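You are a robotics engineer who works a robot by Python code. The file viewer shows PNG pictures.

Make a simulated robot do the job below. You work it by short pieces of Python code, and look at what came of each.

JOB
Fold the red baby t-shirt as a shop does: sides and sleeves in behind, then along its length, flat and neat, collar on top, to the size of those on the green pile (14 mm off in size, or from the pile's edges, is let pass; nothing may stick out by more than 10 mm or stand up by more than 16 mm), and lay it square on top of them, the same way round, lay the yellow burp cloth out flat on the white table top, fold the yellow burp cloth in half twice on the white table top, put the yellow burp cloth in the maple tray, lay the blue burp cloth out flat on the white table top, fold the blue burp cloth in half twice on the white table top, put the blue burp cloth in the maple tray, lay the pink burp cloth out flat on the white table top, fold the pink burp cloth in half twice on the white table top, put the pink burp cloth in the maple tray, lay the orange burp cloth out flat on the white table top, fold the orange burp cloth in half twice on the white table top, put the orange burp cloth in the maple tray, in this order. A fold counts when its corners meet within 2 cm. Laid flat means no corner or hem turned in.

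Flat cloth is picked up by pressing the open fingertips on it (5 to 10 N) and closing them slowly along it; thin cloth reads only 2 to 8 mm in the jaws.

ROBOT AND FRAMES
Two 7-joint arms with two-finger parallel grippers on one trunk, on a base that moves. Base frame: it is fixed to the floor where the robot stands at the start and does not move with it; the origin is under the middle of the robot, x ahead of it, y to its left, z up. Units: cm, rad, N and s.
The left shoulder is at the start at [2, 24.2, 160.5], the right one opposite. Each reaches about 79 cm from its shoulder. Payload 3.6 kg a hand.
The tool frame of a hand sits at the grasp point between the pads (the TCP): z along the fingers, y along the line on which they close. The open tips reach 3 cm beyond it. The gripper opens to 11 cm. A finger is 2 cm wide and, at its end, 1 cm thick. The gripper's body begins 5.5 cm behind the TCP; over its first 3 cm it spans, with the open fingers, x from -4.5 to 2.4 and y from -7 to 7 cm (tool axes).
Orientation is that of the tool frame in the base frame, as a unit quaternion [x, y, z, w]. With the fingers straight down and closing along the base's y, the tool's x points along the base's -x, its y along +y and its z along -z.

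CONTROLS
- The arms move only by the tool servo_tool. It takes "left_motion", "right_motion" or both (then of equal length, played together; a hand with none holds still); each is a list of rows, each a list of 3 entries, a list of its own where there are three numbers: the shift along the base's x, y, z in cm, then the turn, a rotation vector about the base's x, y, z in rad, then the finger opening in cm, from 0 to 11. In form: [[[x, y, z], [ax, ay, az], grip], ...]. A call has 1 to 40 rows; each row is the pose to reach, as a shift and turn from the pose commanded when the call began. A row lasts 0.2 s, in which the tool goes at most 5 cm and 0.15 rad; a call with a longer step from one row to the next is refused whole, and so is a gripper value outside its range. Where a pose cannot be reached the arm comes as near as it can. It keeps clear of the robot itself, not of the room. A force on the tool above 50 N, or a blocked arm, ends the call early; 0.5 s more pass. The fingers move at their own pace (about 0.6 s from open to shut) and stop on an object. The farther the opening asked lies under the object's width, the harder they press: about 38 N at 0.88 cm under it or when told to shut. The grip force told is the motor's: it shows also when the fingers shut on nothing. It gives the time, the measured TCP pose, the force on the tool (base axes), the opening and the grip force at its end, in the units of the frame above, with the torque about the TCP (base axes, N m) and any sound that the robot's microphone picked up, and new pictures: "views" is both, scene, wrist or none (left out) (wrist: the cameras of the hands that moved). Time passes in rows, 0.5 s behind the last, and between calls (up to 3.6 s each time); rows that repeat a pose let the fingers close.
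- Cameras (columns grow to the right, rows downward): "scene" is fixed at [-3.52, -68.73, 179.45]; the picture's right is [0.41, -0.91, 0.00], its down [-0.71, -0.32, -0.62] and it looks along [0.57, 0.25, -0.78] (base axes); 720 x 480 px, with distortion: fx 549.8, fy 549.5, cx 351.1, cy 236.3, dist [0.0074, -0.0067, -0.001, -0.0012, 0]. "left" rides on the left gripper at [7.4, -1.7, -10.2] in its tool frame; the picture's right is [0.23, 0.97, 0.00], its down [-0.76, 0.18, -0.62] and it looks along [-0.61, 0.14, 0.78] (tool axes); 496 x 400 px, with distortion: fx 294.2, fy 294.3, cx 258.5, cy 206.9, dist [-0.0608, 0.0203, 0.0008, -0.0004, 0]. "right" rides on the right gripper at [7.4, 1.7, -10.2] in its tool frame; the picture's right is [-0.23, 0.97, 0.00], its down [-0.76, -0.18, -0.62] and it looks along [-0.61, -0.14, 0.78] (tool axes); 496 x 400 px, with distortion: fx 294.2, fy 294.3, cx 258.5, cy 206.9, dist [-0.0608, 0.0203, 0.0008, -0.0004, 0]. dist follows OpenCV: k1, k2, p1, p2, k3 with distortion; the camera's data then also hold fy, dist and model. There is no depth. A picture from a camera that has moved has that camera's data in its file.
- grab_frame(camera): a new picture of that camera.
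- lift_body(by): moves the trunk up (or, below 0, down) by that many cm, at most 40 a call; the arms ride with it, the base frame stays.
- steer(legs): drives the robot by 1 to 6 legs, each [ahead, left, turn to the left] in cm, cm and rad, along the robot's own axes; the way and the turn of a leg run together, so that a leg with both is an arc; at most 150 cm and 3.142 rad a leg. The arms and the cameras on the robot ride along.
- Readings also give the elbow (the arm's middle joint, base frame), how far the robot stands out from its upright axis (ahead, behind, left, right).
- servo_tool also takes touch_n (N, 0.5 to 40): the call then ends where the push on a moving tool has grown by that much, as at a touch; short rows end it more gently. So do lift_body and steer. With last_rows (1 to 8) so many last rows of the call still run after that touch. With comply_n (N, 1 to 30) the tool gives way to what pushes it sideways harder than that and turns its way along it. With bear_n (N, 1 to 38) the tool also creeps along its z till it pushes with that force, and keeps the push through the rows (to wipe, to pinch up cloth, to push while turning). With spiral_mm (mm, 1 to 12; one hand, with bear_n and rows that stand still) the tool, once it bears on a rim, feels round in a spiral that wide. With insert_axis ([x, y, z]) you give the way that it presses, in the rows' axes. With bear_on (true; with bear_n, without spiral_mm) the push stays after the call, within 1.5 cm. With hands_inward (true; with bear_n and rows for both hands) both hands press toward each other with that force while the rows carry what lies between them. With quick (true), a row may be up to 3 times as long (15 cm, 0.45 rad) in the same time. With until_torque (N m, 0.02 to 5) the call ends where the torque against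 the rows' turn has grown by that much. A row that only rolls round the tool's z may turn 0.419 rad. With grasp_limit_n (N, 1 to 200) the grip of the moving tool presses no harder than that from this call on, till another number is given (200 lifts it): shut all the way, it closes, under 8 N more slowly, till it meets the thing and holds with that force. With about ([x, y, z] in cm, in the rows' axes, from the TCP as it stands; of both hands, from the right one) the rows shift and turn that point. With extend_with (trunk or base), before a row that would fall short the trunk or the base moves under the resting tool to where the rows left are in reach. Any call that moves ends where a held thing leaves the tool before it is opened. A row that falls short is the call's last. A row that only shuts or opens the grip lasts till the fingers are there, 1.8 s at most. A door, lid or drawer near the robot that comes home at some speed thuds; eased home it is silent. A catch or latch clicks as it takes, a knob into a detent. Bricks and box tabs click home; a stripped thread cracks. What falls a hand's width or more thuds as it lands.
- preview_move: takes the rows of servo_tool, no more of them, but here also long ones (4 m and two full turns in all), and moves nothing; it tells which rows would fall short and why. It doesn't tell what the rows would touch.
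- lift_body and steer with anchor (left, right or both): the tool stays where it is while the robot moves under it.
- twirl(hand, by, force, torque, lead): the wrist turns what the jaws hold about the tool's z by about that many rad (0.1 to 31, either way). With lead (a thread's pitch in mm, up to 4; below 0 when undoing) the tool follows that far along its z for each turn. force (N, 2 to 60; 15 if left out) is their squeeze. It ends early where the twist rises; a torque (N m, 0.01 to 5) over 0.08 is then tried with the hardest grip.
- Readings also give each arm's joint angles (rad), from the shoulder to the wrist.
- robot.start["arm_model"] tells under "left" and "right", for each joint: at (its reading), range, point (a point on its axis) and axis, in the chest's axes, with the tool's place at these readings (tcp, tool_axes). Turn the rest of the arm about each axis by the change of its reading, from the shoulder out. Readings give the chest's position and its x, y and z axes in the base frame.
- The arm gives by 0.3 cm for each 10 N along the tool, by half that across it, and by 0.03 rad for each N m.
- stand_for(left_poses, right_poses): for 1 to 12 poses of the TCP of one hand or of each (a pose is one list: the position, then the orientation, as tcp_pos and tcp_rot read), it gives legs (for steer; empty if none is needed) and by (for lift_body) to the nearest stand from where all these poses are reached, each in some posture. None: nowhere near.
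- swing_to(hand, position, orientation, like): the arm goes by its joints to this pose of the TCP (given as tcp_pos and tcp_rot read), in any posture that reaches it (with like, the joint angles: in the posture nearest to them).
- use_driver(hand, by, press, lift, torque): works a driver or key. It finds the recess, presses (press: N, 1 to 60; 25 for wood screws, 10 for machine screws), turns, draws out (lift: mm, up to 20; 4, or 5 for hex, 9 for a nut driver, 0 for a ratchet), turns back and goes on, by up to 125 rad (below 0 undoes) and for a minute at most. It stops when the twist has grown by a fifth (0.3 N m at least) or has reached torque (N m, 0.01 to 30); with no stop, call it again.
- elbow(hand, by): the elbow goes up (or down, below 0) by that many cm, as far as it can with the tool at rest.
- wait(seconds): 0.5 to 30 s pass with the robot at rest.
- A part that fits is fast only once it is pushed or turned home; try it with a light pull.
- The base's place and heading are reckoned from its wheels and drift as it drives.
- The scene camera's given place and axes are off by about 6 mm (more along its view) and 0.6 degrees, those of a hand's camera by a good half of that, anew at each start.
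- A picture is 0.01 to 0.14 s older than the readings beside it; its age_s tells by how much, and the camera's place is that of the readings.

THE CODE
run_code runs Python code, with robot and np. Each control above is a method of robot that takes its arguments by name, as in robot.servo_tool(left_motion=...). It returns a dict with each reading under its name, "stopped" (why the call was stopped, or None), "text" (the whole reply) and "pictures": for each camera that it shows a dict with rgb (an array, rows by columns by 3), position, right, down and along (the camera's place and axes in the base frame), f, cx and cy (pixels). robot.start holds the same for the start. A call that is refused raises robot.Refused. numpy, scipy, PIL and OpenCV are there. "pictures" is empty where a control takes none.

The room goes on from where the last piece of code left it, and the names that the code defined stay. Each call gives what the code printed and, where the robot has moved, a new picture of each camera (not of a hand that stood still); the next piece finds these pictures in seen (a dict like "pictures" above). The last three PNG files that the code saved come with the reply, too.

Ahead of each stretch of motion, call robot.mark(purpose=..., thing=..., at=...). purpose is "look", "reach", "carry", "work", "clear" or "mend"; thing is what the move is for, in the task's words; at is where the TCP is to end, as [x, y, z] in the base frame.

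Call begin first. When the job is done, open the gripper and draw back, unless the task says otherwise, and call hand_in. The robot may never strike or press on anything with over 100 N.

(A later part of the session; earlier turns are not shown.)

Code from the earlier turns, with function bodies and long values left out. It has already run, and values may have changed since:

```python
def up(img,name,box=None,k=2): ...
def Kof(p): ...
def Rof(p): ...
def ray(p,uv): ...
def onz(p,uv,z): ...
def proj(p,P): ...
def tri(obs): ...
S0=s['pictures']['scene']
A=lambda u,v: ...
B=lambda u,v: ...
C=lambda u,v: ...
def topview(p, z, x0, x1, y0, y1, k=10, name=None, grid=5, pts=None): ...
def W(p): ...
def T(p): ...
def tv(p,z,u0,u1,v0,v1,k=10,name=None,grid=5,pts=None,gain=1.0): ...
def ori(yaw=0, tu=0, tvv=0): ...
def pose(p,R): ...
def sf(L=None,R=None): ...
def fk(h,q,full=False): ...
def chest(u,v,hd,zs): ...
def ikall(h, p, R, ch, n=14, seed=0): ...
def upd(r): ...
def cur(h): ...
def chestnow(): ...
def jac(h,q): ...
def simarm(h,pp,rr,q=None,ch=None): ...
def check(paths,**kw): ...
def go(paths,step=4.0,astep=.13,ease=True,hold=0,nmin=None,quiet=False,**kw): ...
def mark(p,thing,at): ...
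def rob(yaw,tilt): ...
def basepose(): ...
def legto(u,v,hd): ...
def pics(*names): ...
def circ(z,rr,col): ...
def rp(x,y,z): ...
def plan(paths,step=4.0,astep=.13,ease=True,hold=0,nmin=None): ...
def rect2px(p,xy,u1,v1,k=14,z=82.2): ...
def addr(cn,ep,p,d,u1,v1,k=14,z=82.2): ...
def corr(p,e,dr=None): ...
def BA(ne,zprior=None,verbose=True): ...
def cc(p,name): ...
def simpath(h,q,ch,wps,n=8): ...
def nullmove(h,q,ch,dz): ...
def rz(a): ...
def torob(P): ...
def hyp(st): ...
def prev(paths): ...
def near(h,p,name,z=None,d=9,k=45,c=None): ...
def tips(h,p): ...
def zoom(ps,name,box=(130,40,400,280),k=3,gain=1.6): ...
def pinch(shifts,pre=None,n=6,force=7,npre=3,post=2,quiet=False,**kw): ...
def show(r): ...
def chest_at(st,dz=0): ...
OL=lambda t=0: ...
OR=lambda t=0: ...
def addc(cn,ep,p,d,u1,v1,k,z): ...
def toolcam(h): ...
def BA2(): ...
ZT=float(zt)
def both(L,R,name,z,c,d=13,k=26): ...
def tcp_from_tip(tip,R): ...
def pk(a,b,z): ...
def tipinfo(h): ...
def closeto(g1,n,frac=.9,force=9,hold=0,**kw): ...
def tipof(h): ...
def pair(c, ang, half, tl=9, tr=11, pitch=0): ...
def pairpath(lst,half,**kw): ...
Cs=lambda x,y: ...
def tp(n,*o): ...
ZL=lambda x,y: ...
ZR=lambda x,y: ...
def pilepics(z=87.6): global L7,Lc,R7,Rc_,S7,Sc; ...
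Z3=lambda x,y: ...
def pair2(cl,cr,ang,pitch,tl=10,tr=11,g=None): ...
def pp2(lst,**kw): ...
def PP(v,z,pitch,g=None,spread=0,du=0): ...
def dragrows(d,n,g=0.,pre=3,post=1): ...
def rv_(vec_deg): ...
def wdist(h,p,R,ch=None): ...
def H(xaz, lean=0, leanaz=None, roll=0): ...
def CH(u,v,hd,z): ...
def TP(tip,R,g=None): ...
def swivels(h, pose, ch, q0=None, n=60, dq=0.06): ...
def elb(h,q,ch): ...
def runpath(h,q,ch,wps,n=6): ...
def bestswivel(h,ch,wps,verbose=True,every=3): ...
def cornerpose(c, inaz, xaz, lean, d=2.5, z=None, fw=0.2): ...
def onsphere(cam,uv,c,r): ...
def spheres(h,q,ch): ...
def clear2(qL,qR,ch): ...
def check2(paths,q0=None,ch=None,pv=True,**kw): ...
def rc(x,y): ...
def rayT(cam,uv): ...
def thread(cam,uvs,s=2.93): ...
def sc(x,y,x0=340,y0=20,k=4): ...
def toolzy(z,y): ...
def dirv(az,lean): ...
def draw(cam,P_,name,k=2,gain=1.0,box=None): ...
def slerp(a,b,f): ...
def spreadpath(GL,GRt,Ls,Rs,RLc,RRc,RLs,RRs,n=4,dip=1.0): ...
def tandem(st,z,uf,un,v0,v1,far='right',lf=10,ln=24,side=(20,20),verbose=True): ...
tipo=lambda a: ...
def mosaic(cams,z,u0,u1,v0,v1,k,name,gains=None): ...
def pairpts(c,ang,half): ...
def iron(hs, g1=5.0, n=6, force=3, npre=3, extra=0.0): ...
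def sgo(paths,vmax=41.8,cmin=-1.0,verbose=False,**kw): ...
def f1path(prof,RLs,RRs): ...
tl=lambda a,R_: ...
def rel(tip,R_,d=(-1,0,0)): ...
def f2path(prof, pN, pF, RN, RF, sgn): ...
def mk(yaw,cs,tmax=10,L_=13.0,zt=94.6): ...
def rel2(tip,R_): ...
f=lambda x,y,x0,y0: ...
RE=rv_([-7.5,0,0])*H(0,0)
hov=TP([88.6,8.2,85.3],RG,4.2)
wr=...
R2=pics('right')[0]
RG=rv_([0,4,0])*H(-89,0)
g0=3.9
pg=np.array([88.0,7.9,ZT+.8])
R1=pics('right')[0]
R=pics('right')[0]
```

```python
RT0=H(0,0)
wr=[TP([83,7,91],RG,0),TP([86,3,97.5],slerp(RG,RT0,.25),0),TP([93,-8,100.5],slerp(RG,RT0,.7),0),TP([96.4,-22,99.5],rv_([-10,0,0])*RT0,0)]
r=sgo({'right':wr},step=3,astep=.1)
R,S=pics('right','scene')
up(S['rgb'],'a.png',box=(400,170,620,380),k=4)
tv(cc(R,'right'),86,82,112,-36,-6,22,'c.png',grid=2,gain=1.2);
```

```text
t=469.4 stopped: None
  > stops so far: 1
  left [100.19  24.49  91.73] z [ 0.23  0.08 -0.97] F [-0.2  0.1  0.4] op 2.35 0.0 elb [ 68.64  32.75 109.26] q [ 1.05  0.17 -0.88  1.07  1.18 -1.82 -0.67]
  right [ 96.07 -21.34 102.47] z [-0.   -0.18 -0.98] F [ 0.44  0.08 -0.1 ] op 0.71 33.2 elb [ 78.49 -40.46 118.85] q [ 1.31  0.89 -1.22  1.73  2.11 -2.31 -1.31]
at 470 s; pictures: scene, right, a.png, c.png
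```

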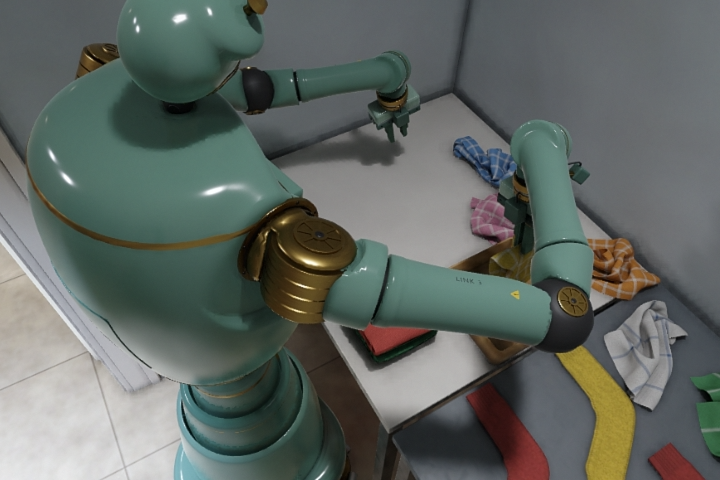

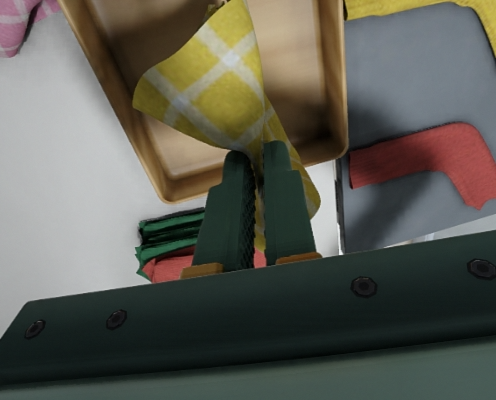

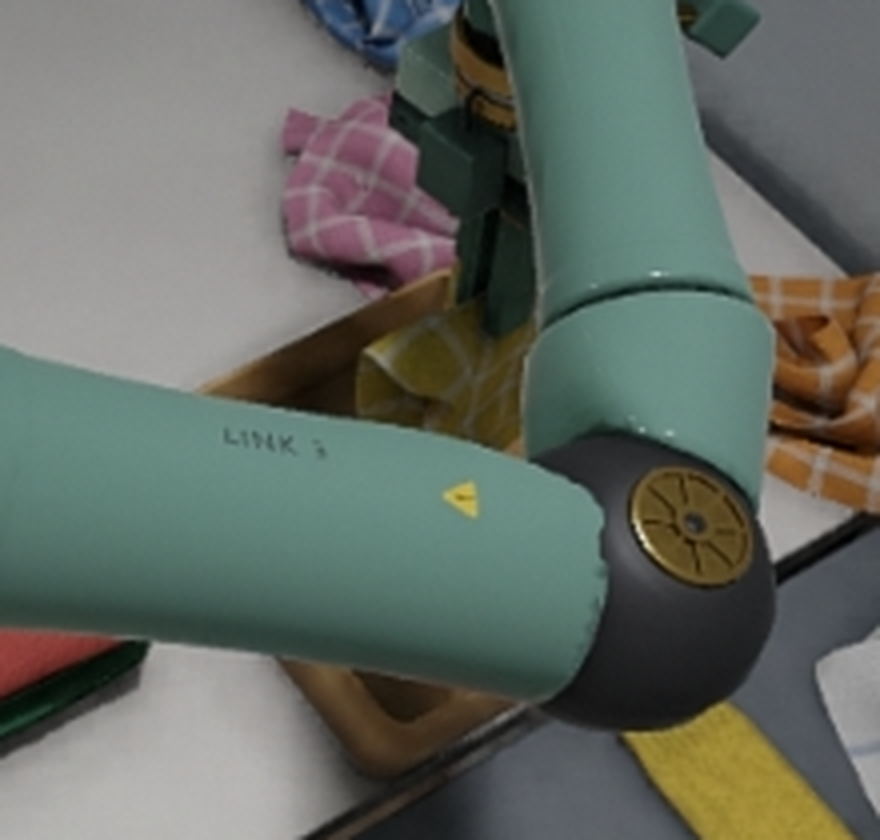

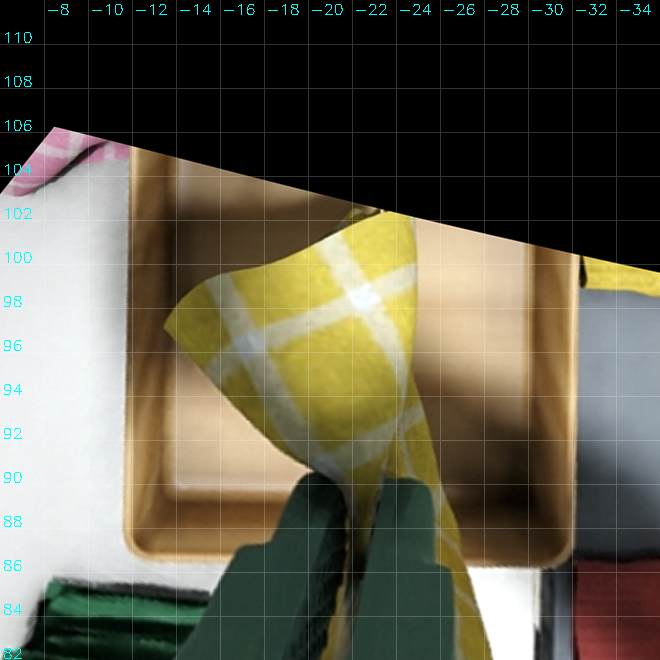

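```python
tt=lambda a:rv_([-a,0,0])*RT0
wr=[TP([96.6,-26.5,95.5],tt(18),0),TP([96.6,-26.3,92.3],tt(22),0),TP([96.6,-23.5,90.3],tt(22),0),TP([96.6,-21,88],tt(22),0)]
r=sgo({'right':wr},step=1.8,astep=.1)
R,S=pics('right','scene')
zoom([R],'a.png',box=(60,0,440,290),k=3,gain=1.2)
```

```text
t=472.7 stopped: None
  > stops so far: 1
  left [100.18  24.49  91.74] z [ 0.23  0.08 -0.97] F [-0.38 -0.16  0.2 ] op 2.35 0.1 elb [ 68.64  32.75 109.26] q [ 1.05  0.17 -0.88  1.07  1.18 -1.82 -0.67]
  right [ 96.73 -19.97  90.77] z [ 0.   -0.37 -0.93] F [ 0.02  0.64 -0.4 ] op 0.7 33.3 elb [ 78.86 -35.19 112.54] q [ 1.1   0.68 -1.27  1.51  1.75 -2.25 -1.36]
at 473 s; pictures: scene, right, a.png
```

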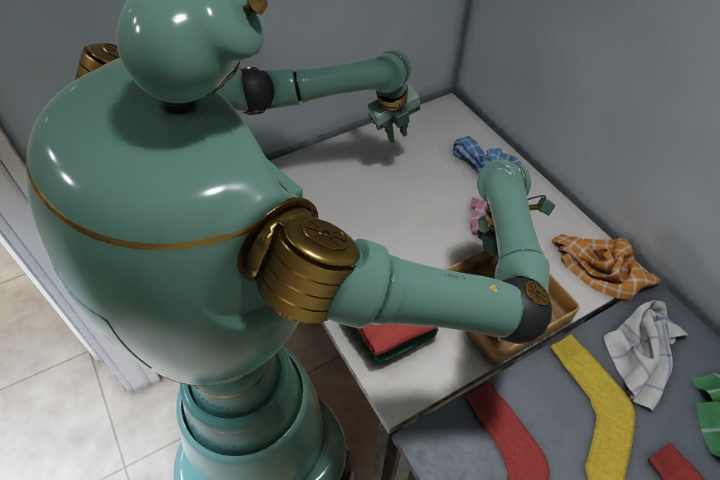

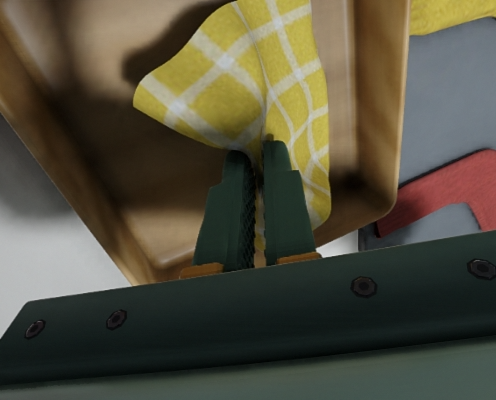

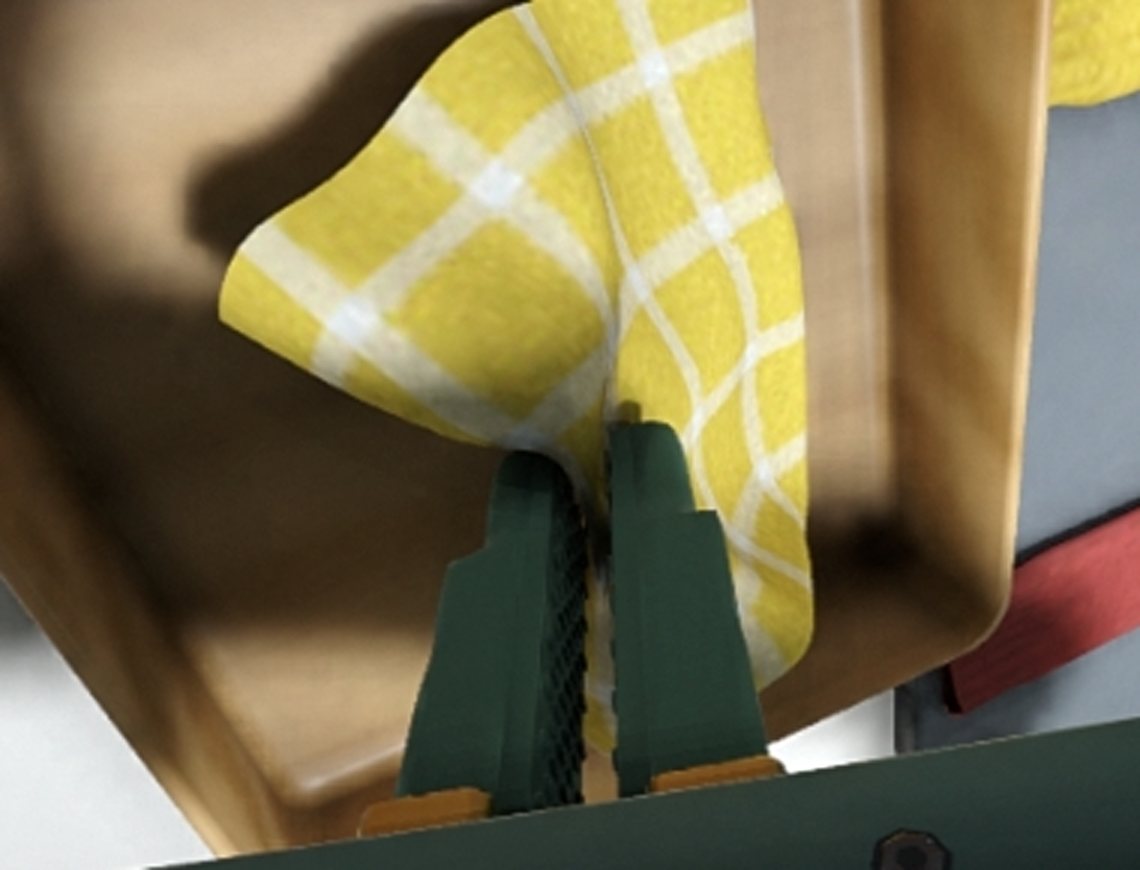

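```python
wr=[TP([96.6,-18.8,85.2],tt(21),0),TP([96.6,-17.3,82.8],tt(19),0),TP([96.6,-17.0,82.0],tt(18),0)]
r=sgo({'right':wr},step=1.2,astep=.1,touch_n=4)
R=pics('right')[0]
tv(cc(R,'right'),81.4,84,108,-34,-10,30,'c.png',grid=2,gain=1.3);
```

```text
t=476.3 stopped: None
  > stops so far: 1
  left [100.18  24.49  91.74] z [ 0.23  0.08 -0.97] F [0.86 0.01 0.6 ] op 2.35 0.0 elb [ 68.64  32.75 109.26] q [ 1.05  0.17 -0.88  1.07  1.18 -1.82 -0.67]
  right [ 96.6  -15.82  84.8 ] z [-0.   -0.31 -0.95] F [-0.43  0.92  0.4 ] op 0.71 33.7 elb [ 78.56 -31.58 109.34] q [ 1.01  0.55 -1.25  1.35  1.55 -2.05 -1.48]
at 476 s; pictures: scene, right, c.png
```

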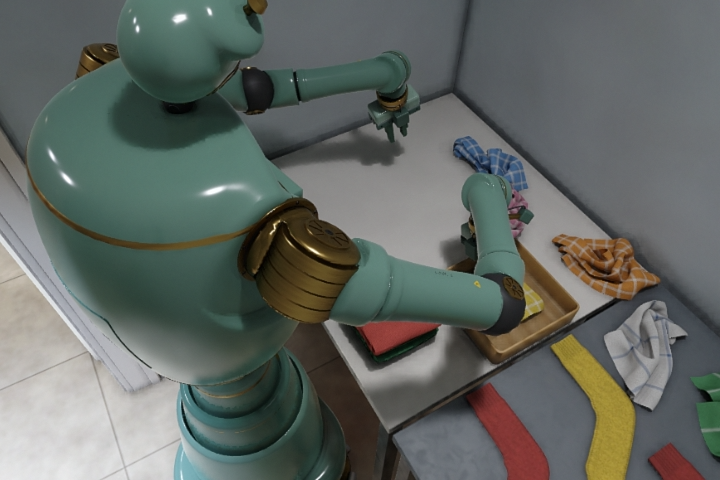

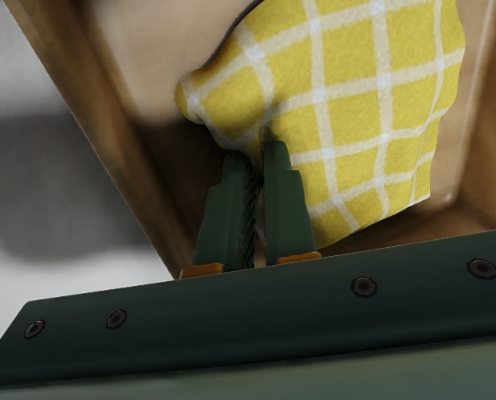

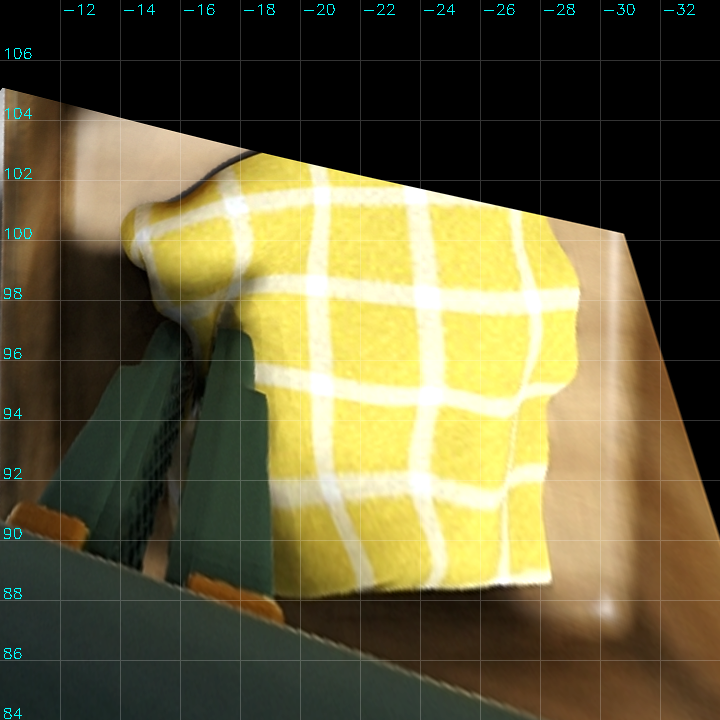

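```python
mark('clear','yellow burp cloth',[96.6,-17,96])
wr=[TP([96.6,-17.2,82.3],tt(16),1.6),TP([96.6,-16.9,83.2],tt(12),2.8),TP([96.8,-17,87],tt(10),3),TP([99,-18,93],tt(8),3)]
r=sgo({'right':wr},step=1.6,astep=.1)
R,S=pics('right','scene')
tv(cc(R,'right'),81.4,84,108,-34,-10,30,'c.png',grid=2,gain=1.2);
```

```text
t=478.9 stopped: None
  > stops so far: 1
  left [100.19  24.49  91.73] z [ 0.23  0.08 -0.97] F [-0.09  0.8  -0.6 ] op 2.35 0.1 elb [ 68.64  32.75 109.26] q [ 1.05  0.17 -0.88  1.07  1.18 -1.82 -0.67]
  right [ 99.12 -17.75  95.98] z [-0.   -0.14 -0.99] F [ 0.8   0.09 -0.7 ] op 2.98 0.0 elb [ 79.51 -36.2  114.31] q [ 1.16  0.72 -1.15  1.51  1.85 -2.15 -1.49]
at 479 s; pictures: scene, right, c.png
```

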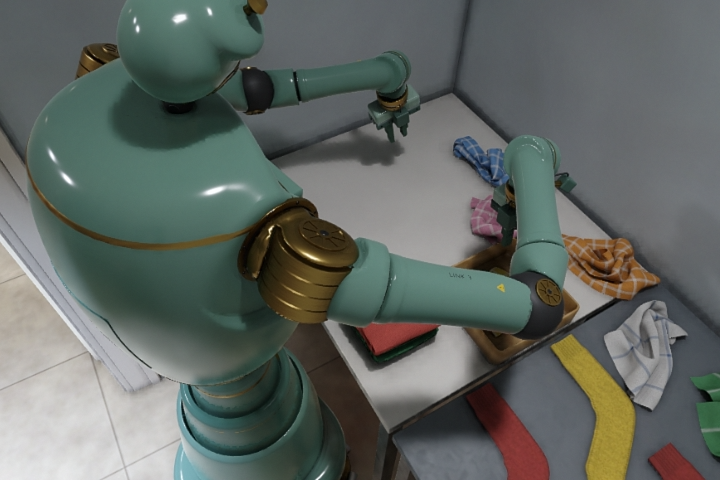

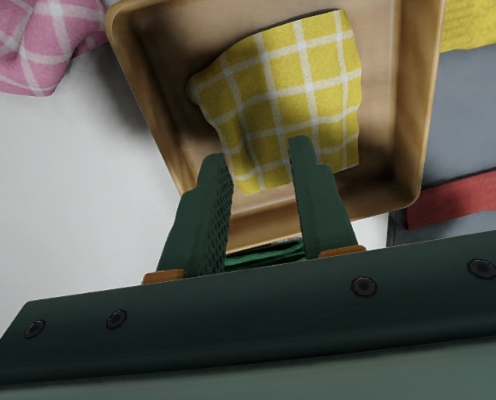

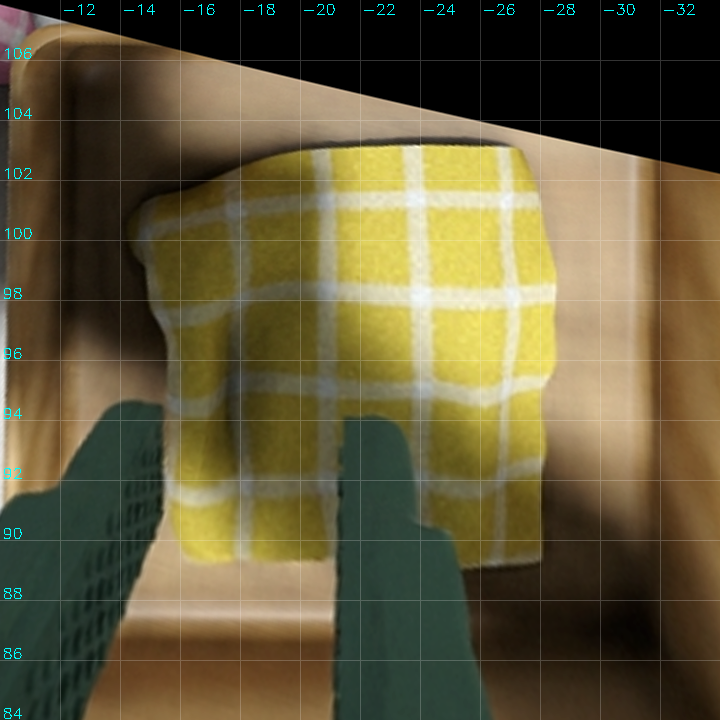

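```python
RvR=H(25,58);RvL=H(-15,58)
wr=[TP([105,-8,96],slerp(cur('right')[1],RvR,.5),3.4),TP([113,4,95],RvR,3.4)]
wl=[TP([106,24,93],slerp(cur('left')[1],RvL,.5),3.4),TP([113,21,94],RvL,3.4)]
q=check2({'left':wl,'right':wr},step=3.5)
```

```text
16 rows: every row is in reach
  left q_end [ 1.22  0.31 -1.41  1.01  0.8  -0.48 -2.4 ] elb [ 69.2  36.9 112.6] | arm max v 43.8, elbow min z 108.9, q2min 0.17 q4min 1.01 q6 -1.81..-0.48 err 0.0
  right q_end [ 1.    0.39 -1.11  1.35  0.48 -0.92 -2.02] elb [ 78.9 -27.2 108. ] | arm max v 7.3, elbow min z 108.0, q2min 0.39 q4min 1.35 q6 -2.14..-0.92 err 0.0
  clearance 8.7 (20, 14) row 15
at 479 s; pictures: scene
```

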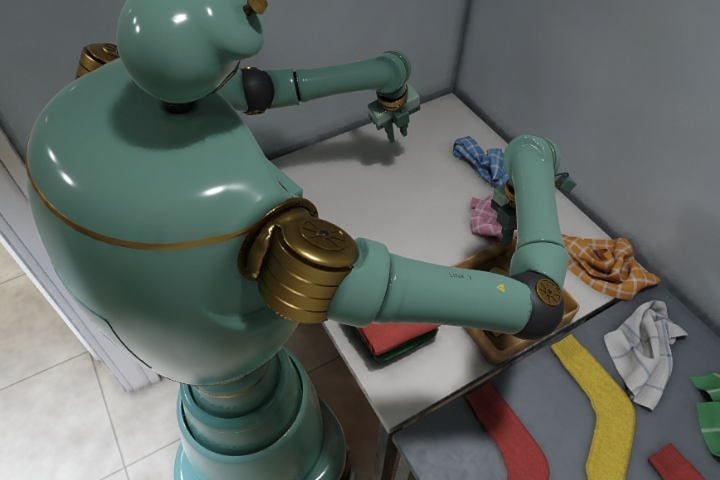

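```python
RvL=H(10,57)
wr=[TP([105,-9,96],slerp(cur('right')[1],RvR,.5),3.4),TP([113,2,95],RvR,3.4)]
wl=[TP([109,23,92],slerp(cur('left')[1],RvL,.5),3.4),TP([114.3,21,93],RvL,3.4)]
q=check2({'left':wl,'right':wr},step=3.5)
mark('reach','blue burp cloth',wl[-1][0])
r=sgo({'left':wl,'right':wr},step=3.5,vmax=40.5)
L,R,S=pics('left','right','scene')
mosaic([cc(L,'left'),cc(R,'right')],ZT+1.5,106,131,-4,28,24,'a.png',gains=[1.5,1.2])
up(S['rgb'],'b.png',box=(430,220,600,370),k=5)
```

```text
14 rows: every row is in reach
  left q_end [ 1.22  0.1  -1.43  0.86  0.45 -0.89 -1.65] elb [ 71.2  30.5 112.3] | arm max v 38.6, elbow min z 109.2, q2min 0.08 q4min 0.86 q6 -1.81..-0.89 err 0.0
  right q_end [ 0.97  0.44 -1.08  1.4   0.49 -0.91 -2.05] elb [ 78.4 -28.8 107.8] | arm max v 5.3, elbow min z 107.8, q2min 0.44 q4min 1.40 q6 -2.14..-0.91 err 0.0
  clearance 7.4 (19, 14) row 13
t=482.2 stopped: None
  > stops so far: 1
  left [111.71  20.67  94.72] z [ 0.83  0.14 -0.54] F [-0.34  0.12 -0.1 ] op 3.45 0.1 elb [ 71.13  31.04 112.14] q [ 1.21  0.11 -1.42  0.89  0.44 -0.9  -1.64]
  right [110.47   0.75  96.88] z [ 0.77  0.36 -0.53] F [0.26 0.32 0.4 ] op 3.38 0.2 elb [ 78.64 -29.33 108.12] q [ 0.98  0.46 -1.1   1.41  0.5  -0.92 -2.03]
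at 482 s; pictures: scene, right, left, a.png, b.png
```

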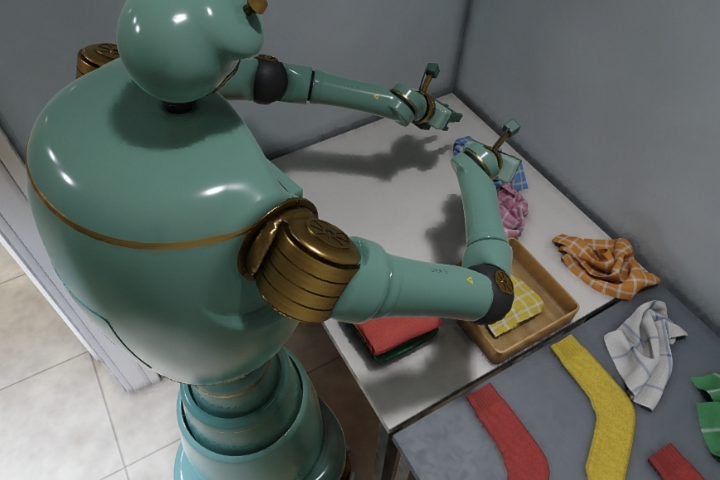

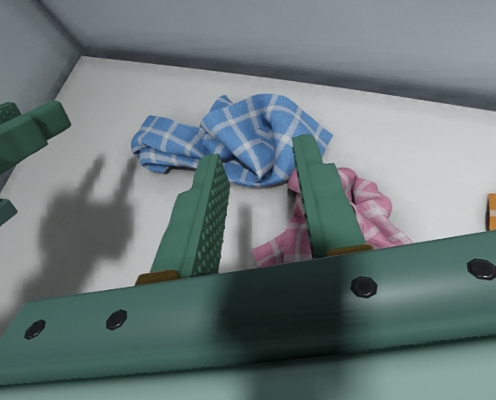

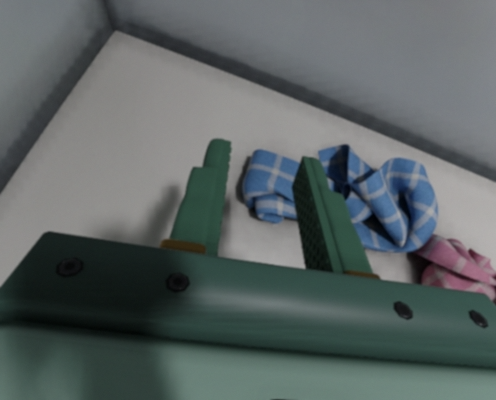

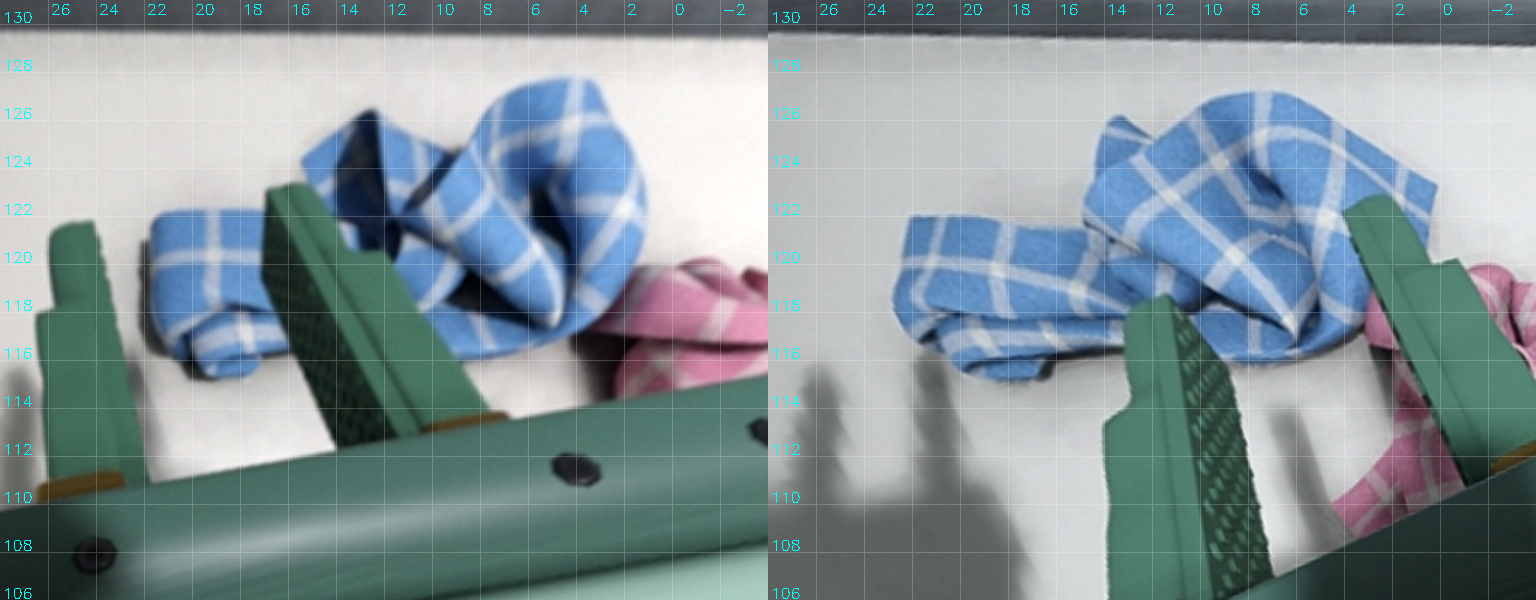

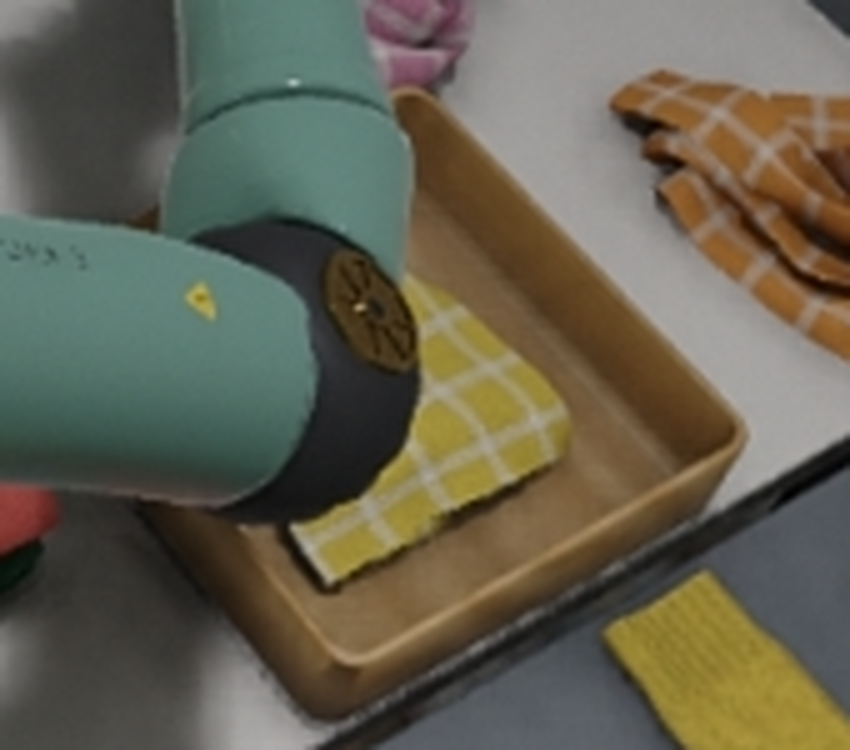

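```python
LB,RB=L,R
zoom([LB],'a.png',box=(230,130,450,265),k=7,gain=1.5)
zoom([RB],'b.png',box=(120,80,345,200),k=7,gain=1.2)
up(S0['rgb'] if isinstance(S0,dict) else S0,'c.png',box=(440,125,540,205),k=10)
```

```text
at 482 s; pictures: a.png, b.png, c.png
```

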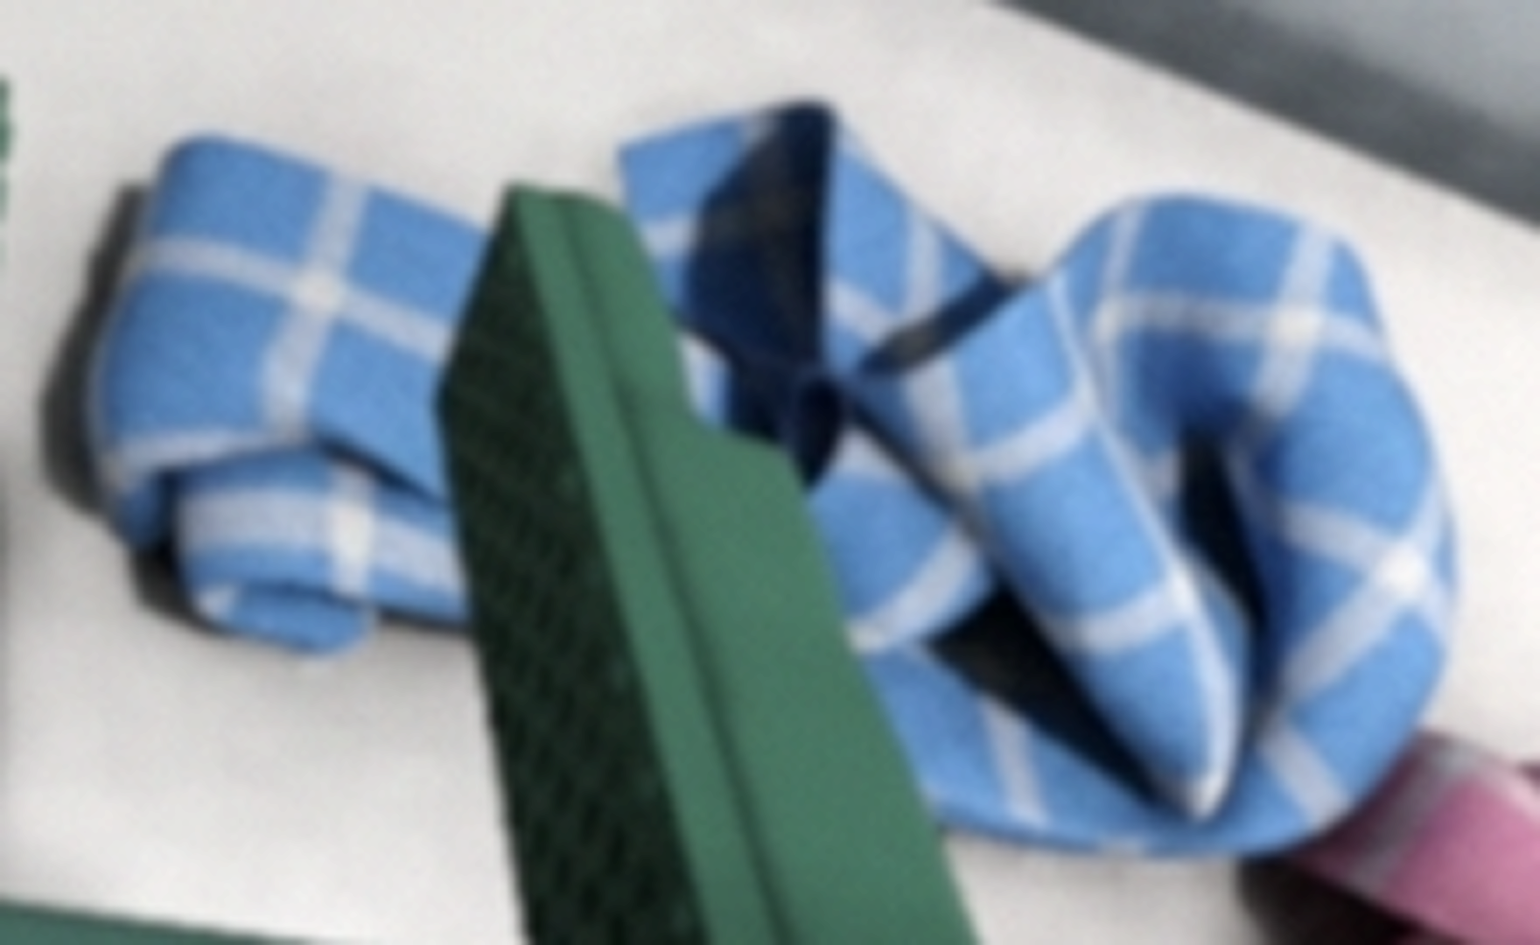

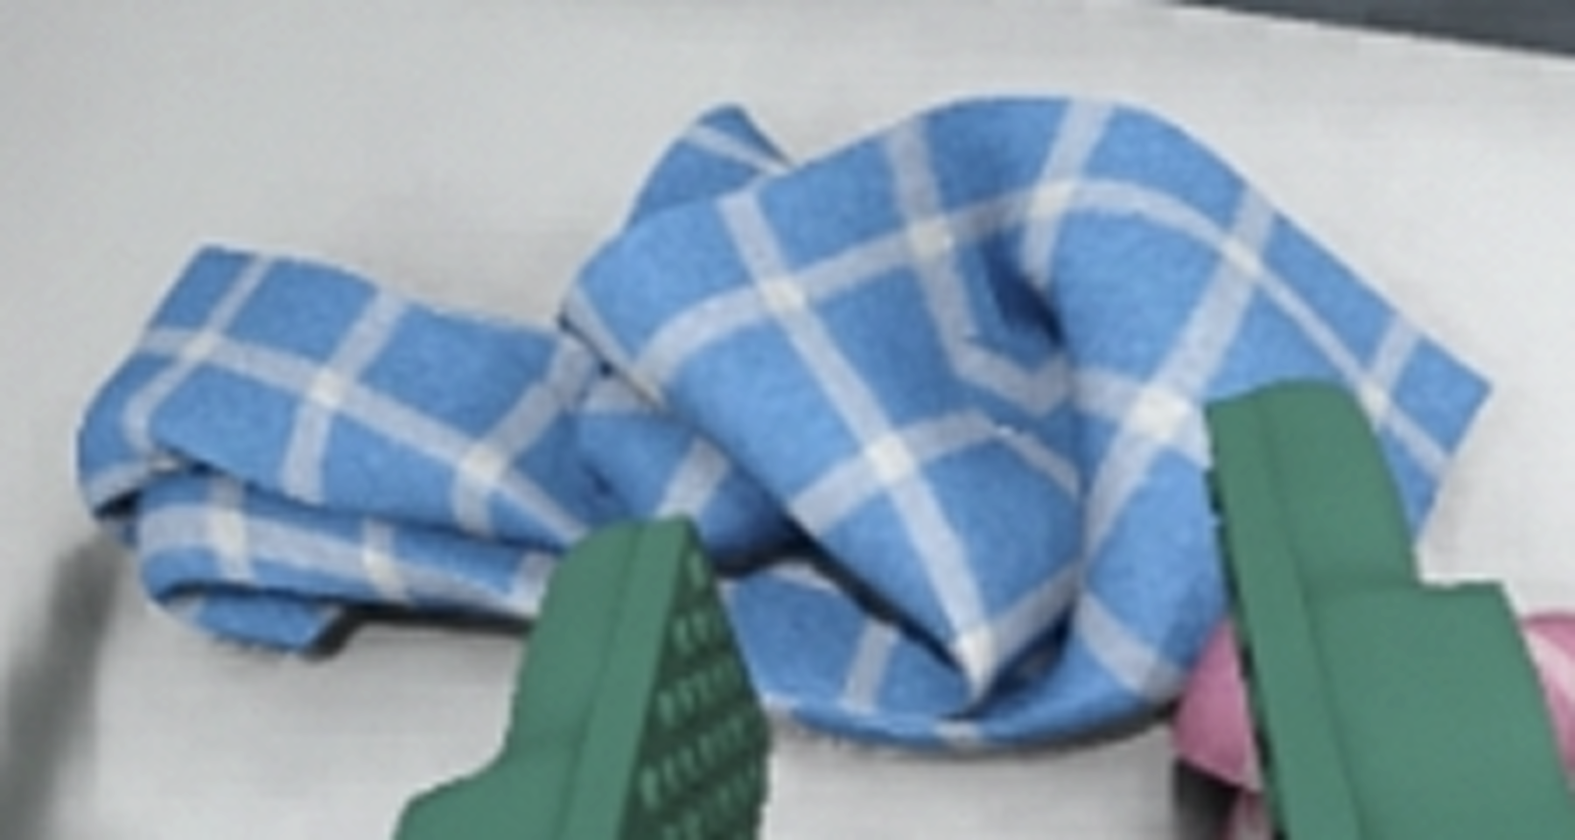

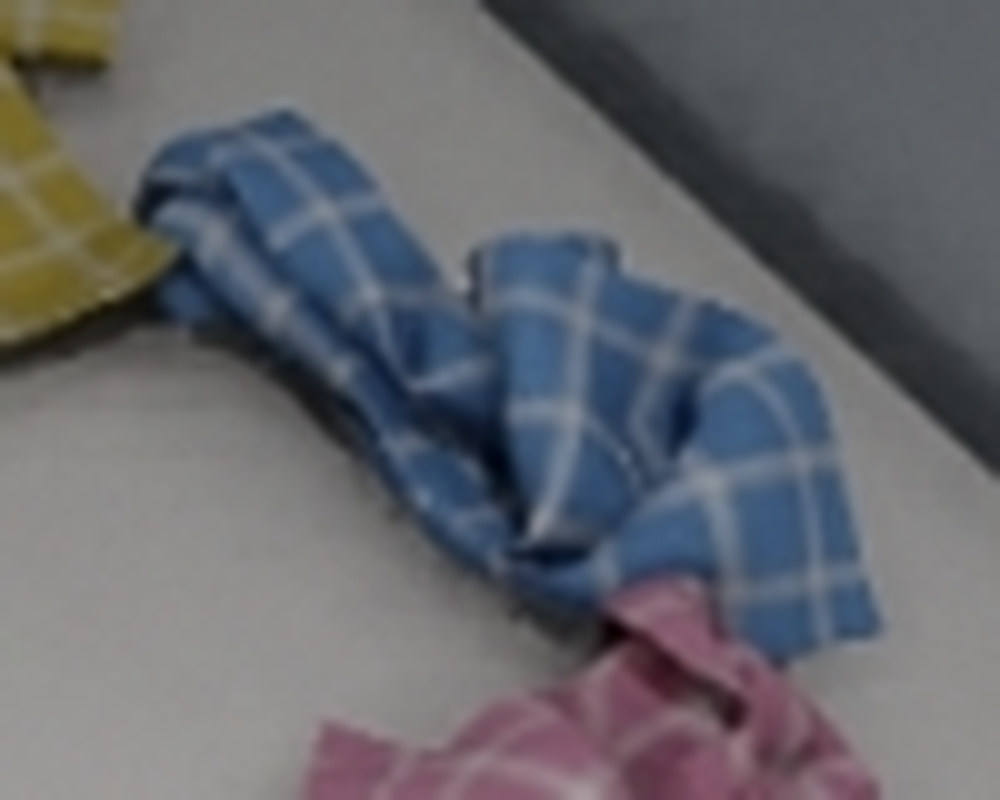

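```python
mark('reach','blue burp cloth',[116,10,83])
r=upd(robot.steer(legs=[[0,0,float(np.radians(-10))]]));show(r)
r=upd(robot.steer(legs=[[0,0,float(np.radians(-23))]],anchor='left'));show(r)
print(basepose(),tipof('left'),tipof('right'))
L=pics('left')[0]
mosaic([cc(L,'left')],ZT+1.5,106,131,-4,28,28,'a.png',gains=[1.5])
```

```text
t=483.4 stopped: None
  > stops so far: 1
  left [114.32   8.05  94.62] z [ 0.84 -0.   -0.54] F [ 0.76 -0.19 -1.1 ] op 3.45 0.0 elb [ 76.09  25.28 111.99] q [ 1.21  0.11 -1.42  0.89  0.44 -0.91 -1.64]
  right [109.68 -11.21  96.66] z [ 0.82  0.22 -0.53] F [-0.68 -0.26  0.7 ] op 3.38 0.1 elb [ 72.77 -35.   108.21] q [ 0.98  0.46 -1.1   1.41  0.49 -0.92 -2.03]
t=487.3 stopped: None
  > stops so far: 1
  left [114.2    8.42  94.68] z [ 0.84 -0.   -0.54] F [-0.72 -0.53  0.  ] op 3.45 0.1 elb [ 82.76  31.91 111.97] q [ 1.03  0.78 -1.28  1.51  0.45 -1.23 -1.33]
  right [100.17 -36.05  96.68] z [ 0.84 -0.12 -0.53] F [-0.34  0.12  0.4 ] op 3.38 0.1 elb [ 57.07 -43.95 107.94] q [ 0.98  0.45 -1.1   1.41  0.48 -0.91 -2.03]
(array([42.93, -0.48]), np.float64(-21.189554190160813)) [116.73   8.41  93.06] [102.69 -36.4   95.09]
at 487 s; pictures: scene, right, left, a.png
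```

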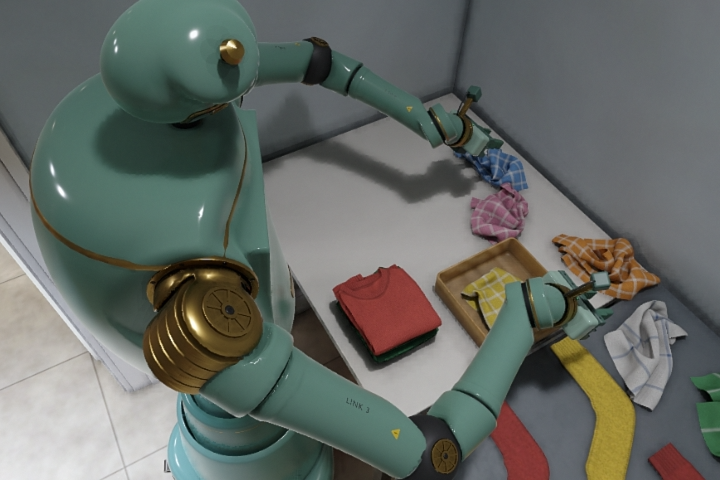

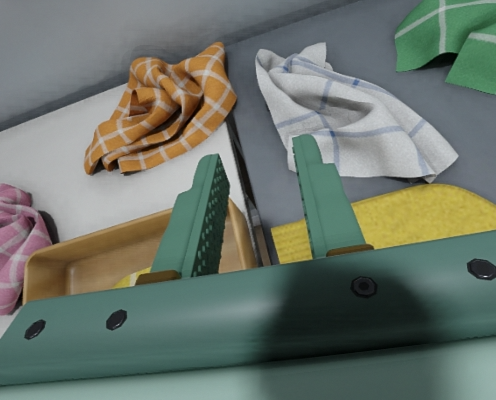

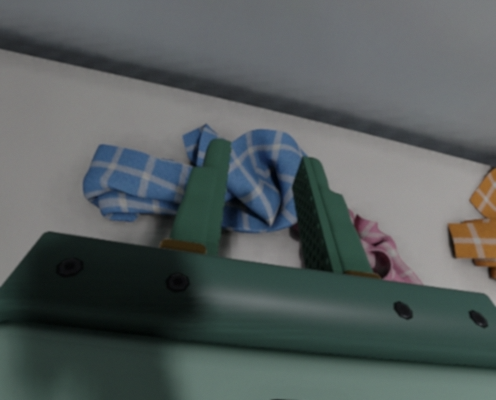

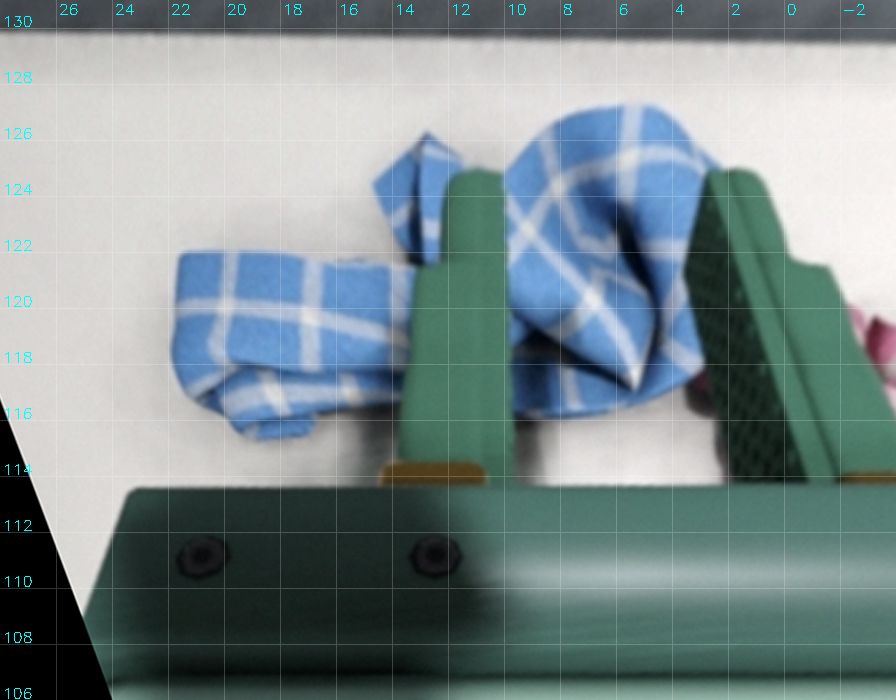

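```python
RO=seen['right'] if 'right' in seen else pics('right')[0]
r=upd(robot.elbow(hand='left',by=-13));show(r)
RD=H(-3,47)
wl=[TP([119.5,11.3,86],H(-3,50),4.5),TP([119.8,11.5,82.3],RD,4.5)]
dr=[TP([114,16.5,81.3],RD,4.5),TP([103,20.5,81.3],RD,4.5),TP([89,21,81.3],RD,4.5)]
print([round(float(wdist('left',w[0],w[1])),1) for w in wl+dr])
q=check2({'left':wl+dr},step=3)
```

```text
t=489.1 stopped: None
  > stops so far: 1
  left [114.22   8.48  94.7 ] z [ 0.84 -0.   -0.54] F [-0.06  0.08 -0.3 ] op 3.45 0.0 elb [73.76 22.45 99.18] q [ 0.51  0.28 -0.2   1.51  0.14 -1.19 -2.19]
  right [100.2  -36.02  96.68] z [ 0.84 -0.12 -0.53] F [ 0.67 -0.74 -0.4 ] op 3.38 0.0 elb [ 57.07 -43.95 107.94] q [ 0.98  0.46 -1.1   1.41  0.49 -0.92 -2.03]
[53.1, 55.4, 50.6, 42.0, 33.4]
18 rows: every row is in reach
  left q_end [-0.5   0.42 -0.    2.16  0.08 -1.   -2.11] elb [ 48.8  37.3 100.3] | arm max v 43.3, elbow min z 98.2, q2min 0.29 q4min 1.01 q6 -1.17..-0.88 err 0.0
  clearance 31.8 (19, 14) row 0
at 489 s; pictures: scene
```

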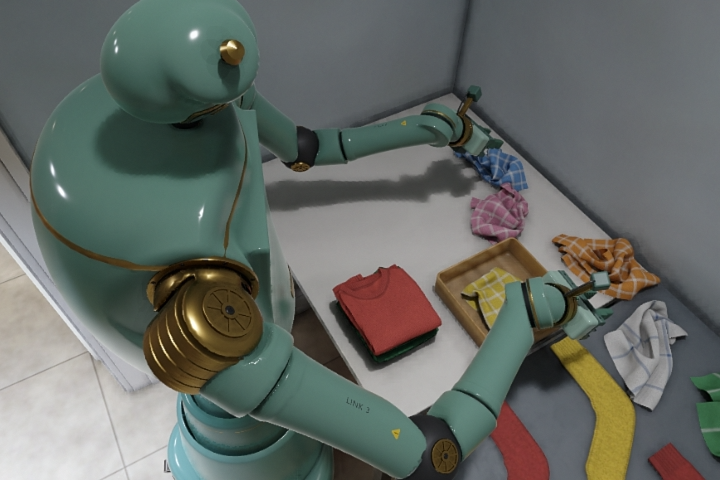

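```python
r=sgo({'left':wl},step=2.5,quiet=True)
r=sgo({'left':[TP([119.8,11.5,80.6],RD,4.5)]},step=.6,touch_n=3,ease=False)
print(tipof('left'))
L=pics('left')[0]
```

```text
t=492.5 stopped: stopped in row 3 (left hand): the force on the tool changed by as much as was asked; the commanded pose now lies on the row's line, as far along as the tool got
  > stops so far: 1
  > stopped in row 3 (left hand): the force on the tool changed by as much as was asked; the commanded pose now lies on the row's line, as far along as the tool got
  left [117.62  11.58  83.59] z [ 0.73 -0.04 -0.68] F [ 0.54 -0.22  0.5 ] op 4.46 0.0 elb [ 77.28  22.48 101.83] q [ 0.66  0.34 -0.32  0.97  0.27 -0.84 -2.35]
  right [100.14 -36.05  96.7 ] z [ 0.84 -0.11 -0.53] F [0.14 0.48 0.1 ] op 3.38 0.1 elb [ 57.07 -43.95 107.94] q [ 0.98  0.46 -1.1   1.41  0.49 -0.92 -2.03]
[119.82  11.47  81.56]
at 492 s; pictures: scene, left
```

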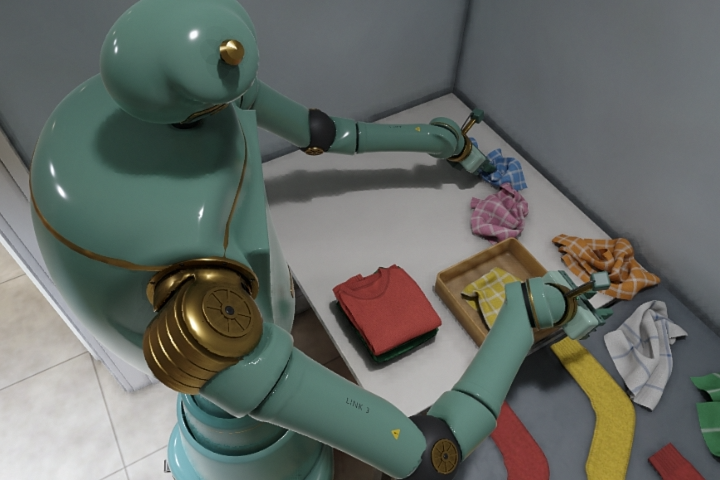

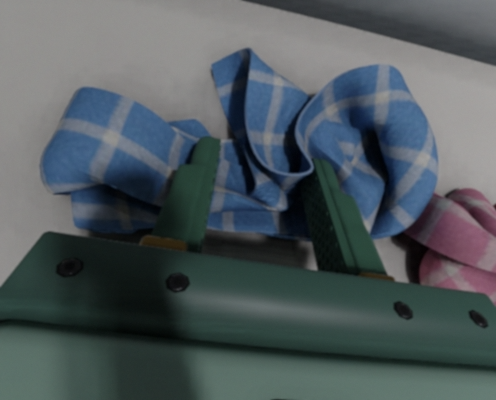

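```python
z0=tipof('left')[2]
dr=[TP([119.8,11.5,z0-.2],RD,4.5),TP([116,16.3,z0-.2],RD,4.5),TP([109,18.7,z0-.2],RD,4.5),TP([101.5,19,z0-.2],RD,4.5)]
mark('work','blue burp cloth',dr[-1][0])
check2({'left':dr},step=1.6)
r=sgo({'left':dr},step=1.6,bear_n=3)
L,S=pics('left','scene');up(S['rgb'],'b.png',box=(380,120,550,250),k=6)
```

```text
16 rows: every row is in reach
  left q_end [-0.07  0.51 -0.11  1.84  0.28 -1.08 -2.14] elb [60.8 34.9 98.1] | arm max v 40.9, elbow min z 98.1, q2min 0.34 q4min 0.96 q6 -1.08..-0.84 err 0.0
  clearance 36.5 (11, 13) row 0
t=496.2 stopped: stopped in row 15 (left hand): the force on the tool passed its limit at 51 N (the readings are from after the stop); the commanded pose is now the measured one
  > stops so far: 2, the hardest at 51 N
  > stopped in row 15 (left hand): the force on the tool passed its limit at 51 N (the readings are from after the stop); the commanded pose is now the measured one
  left [106.33  18.91  83.25] z [ 0.78 -0.03 -0.63] F [-0.6 -0.2  4.4] op 4.46 0.1 elb [66.33 33.67 98.62] q [ 0.14  0.54 -0.2   1.59  0.22 -0.93 -2.16]
  right [100.17 -36.23  96.81] z [ 0.84 -0.12 -0.53] F [-0.06  0.08 -0.3 ] op 3.38 0.0 elb [ 56.69 -44.15 108.18] q [ 0.98  0.46 -1.1   1.41  0.49 -0.92 -2.03]
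at 497 s; hardest force stop 51 N; pictures: scene, left, b.png
```

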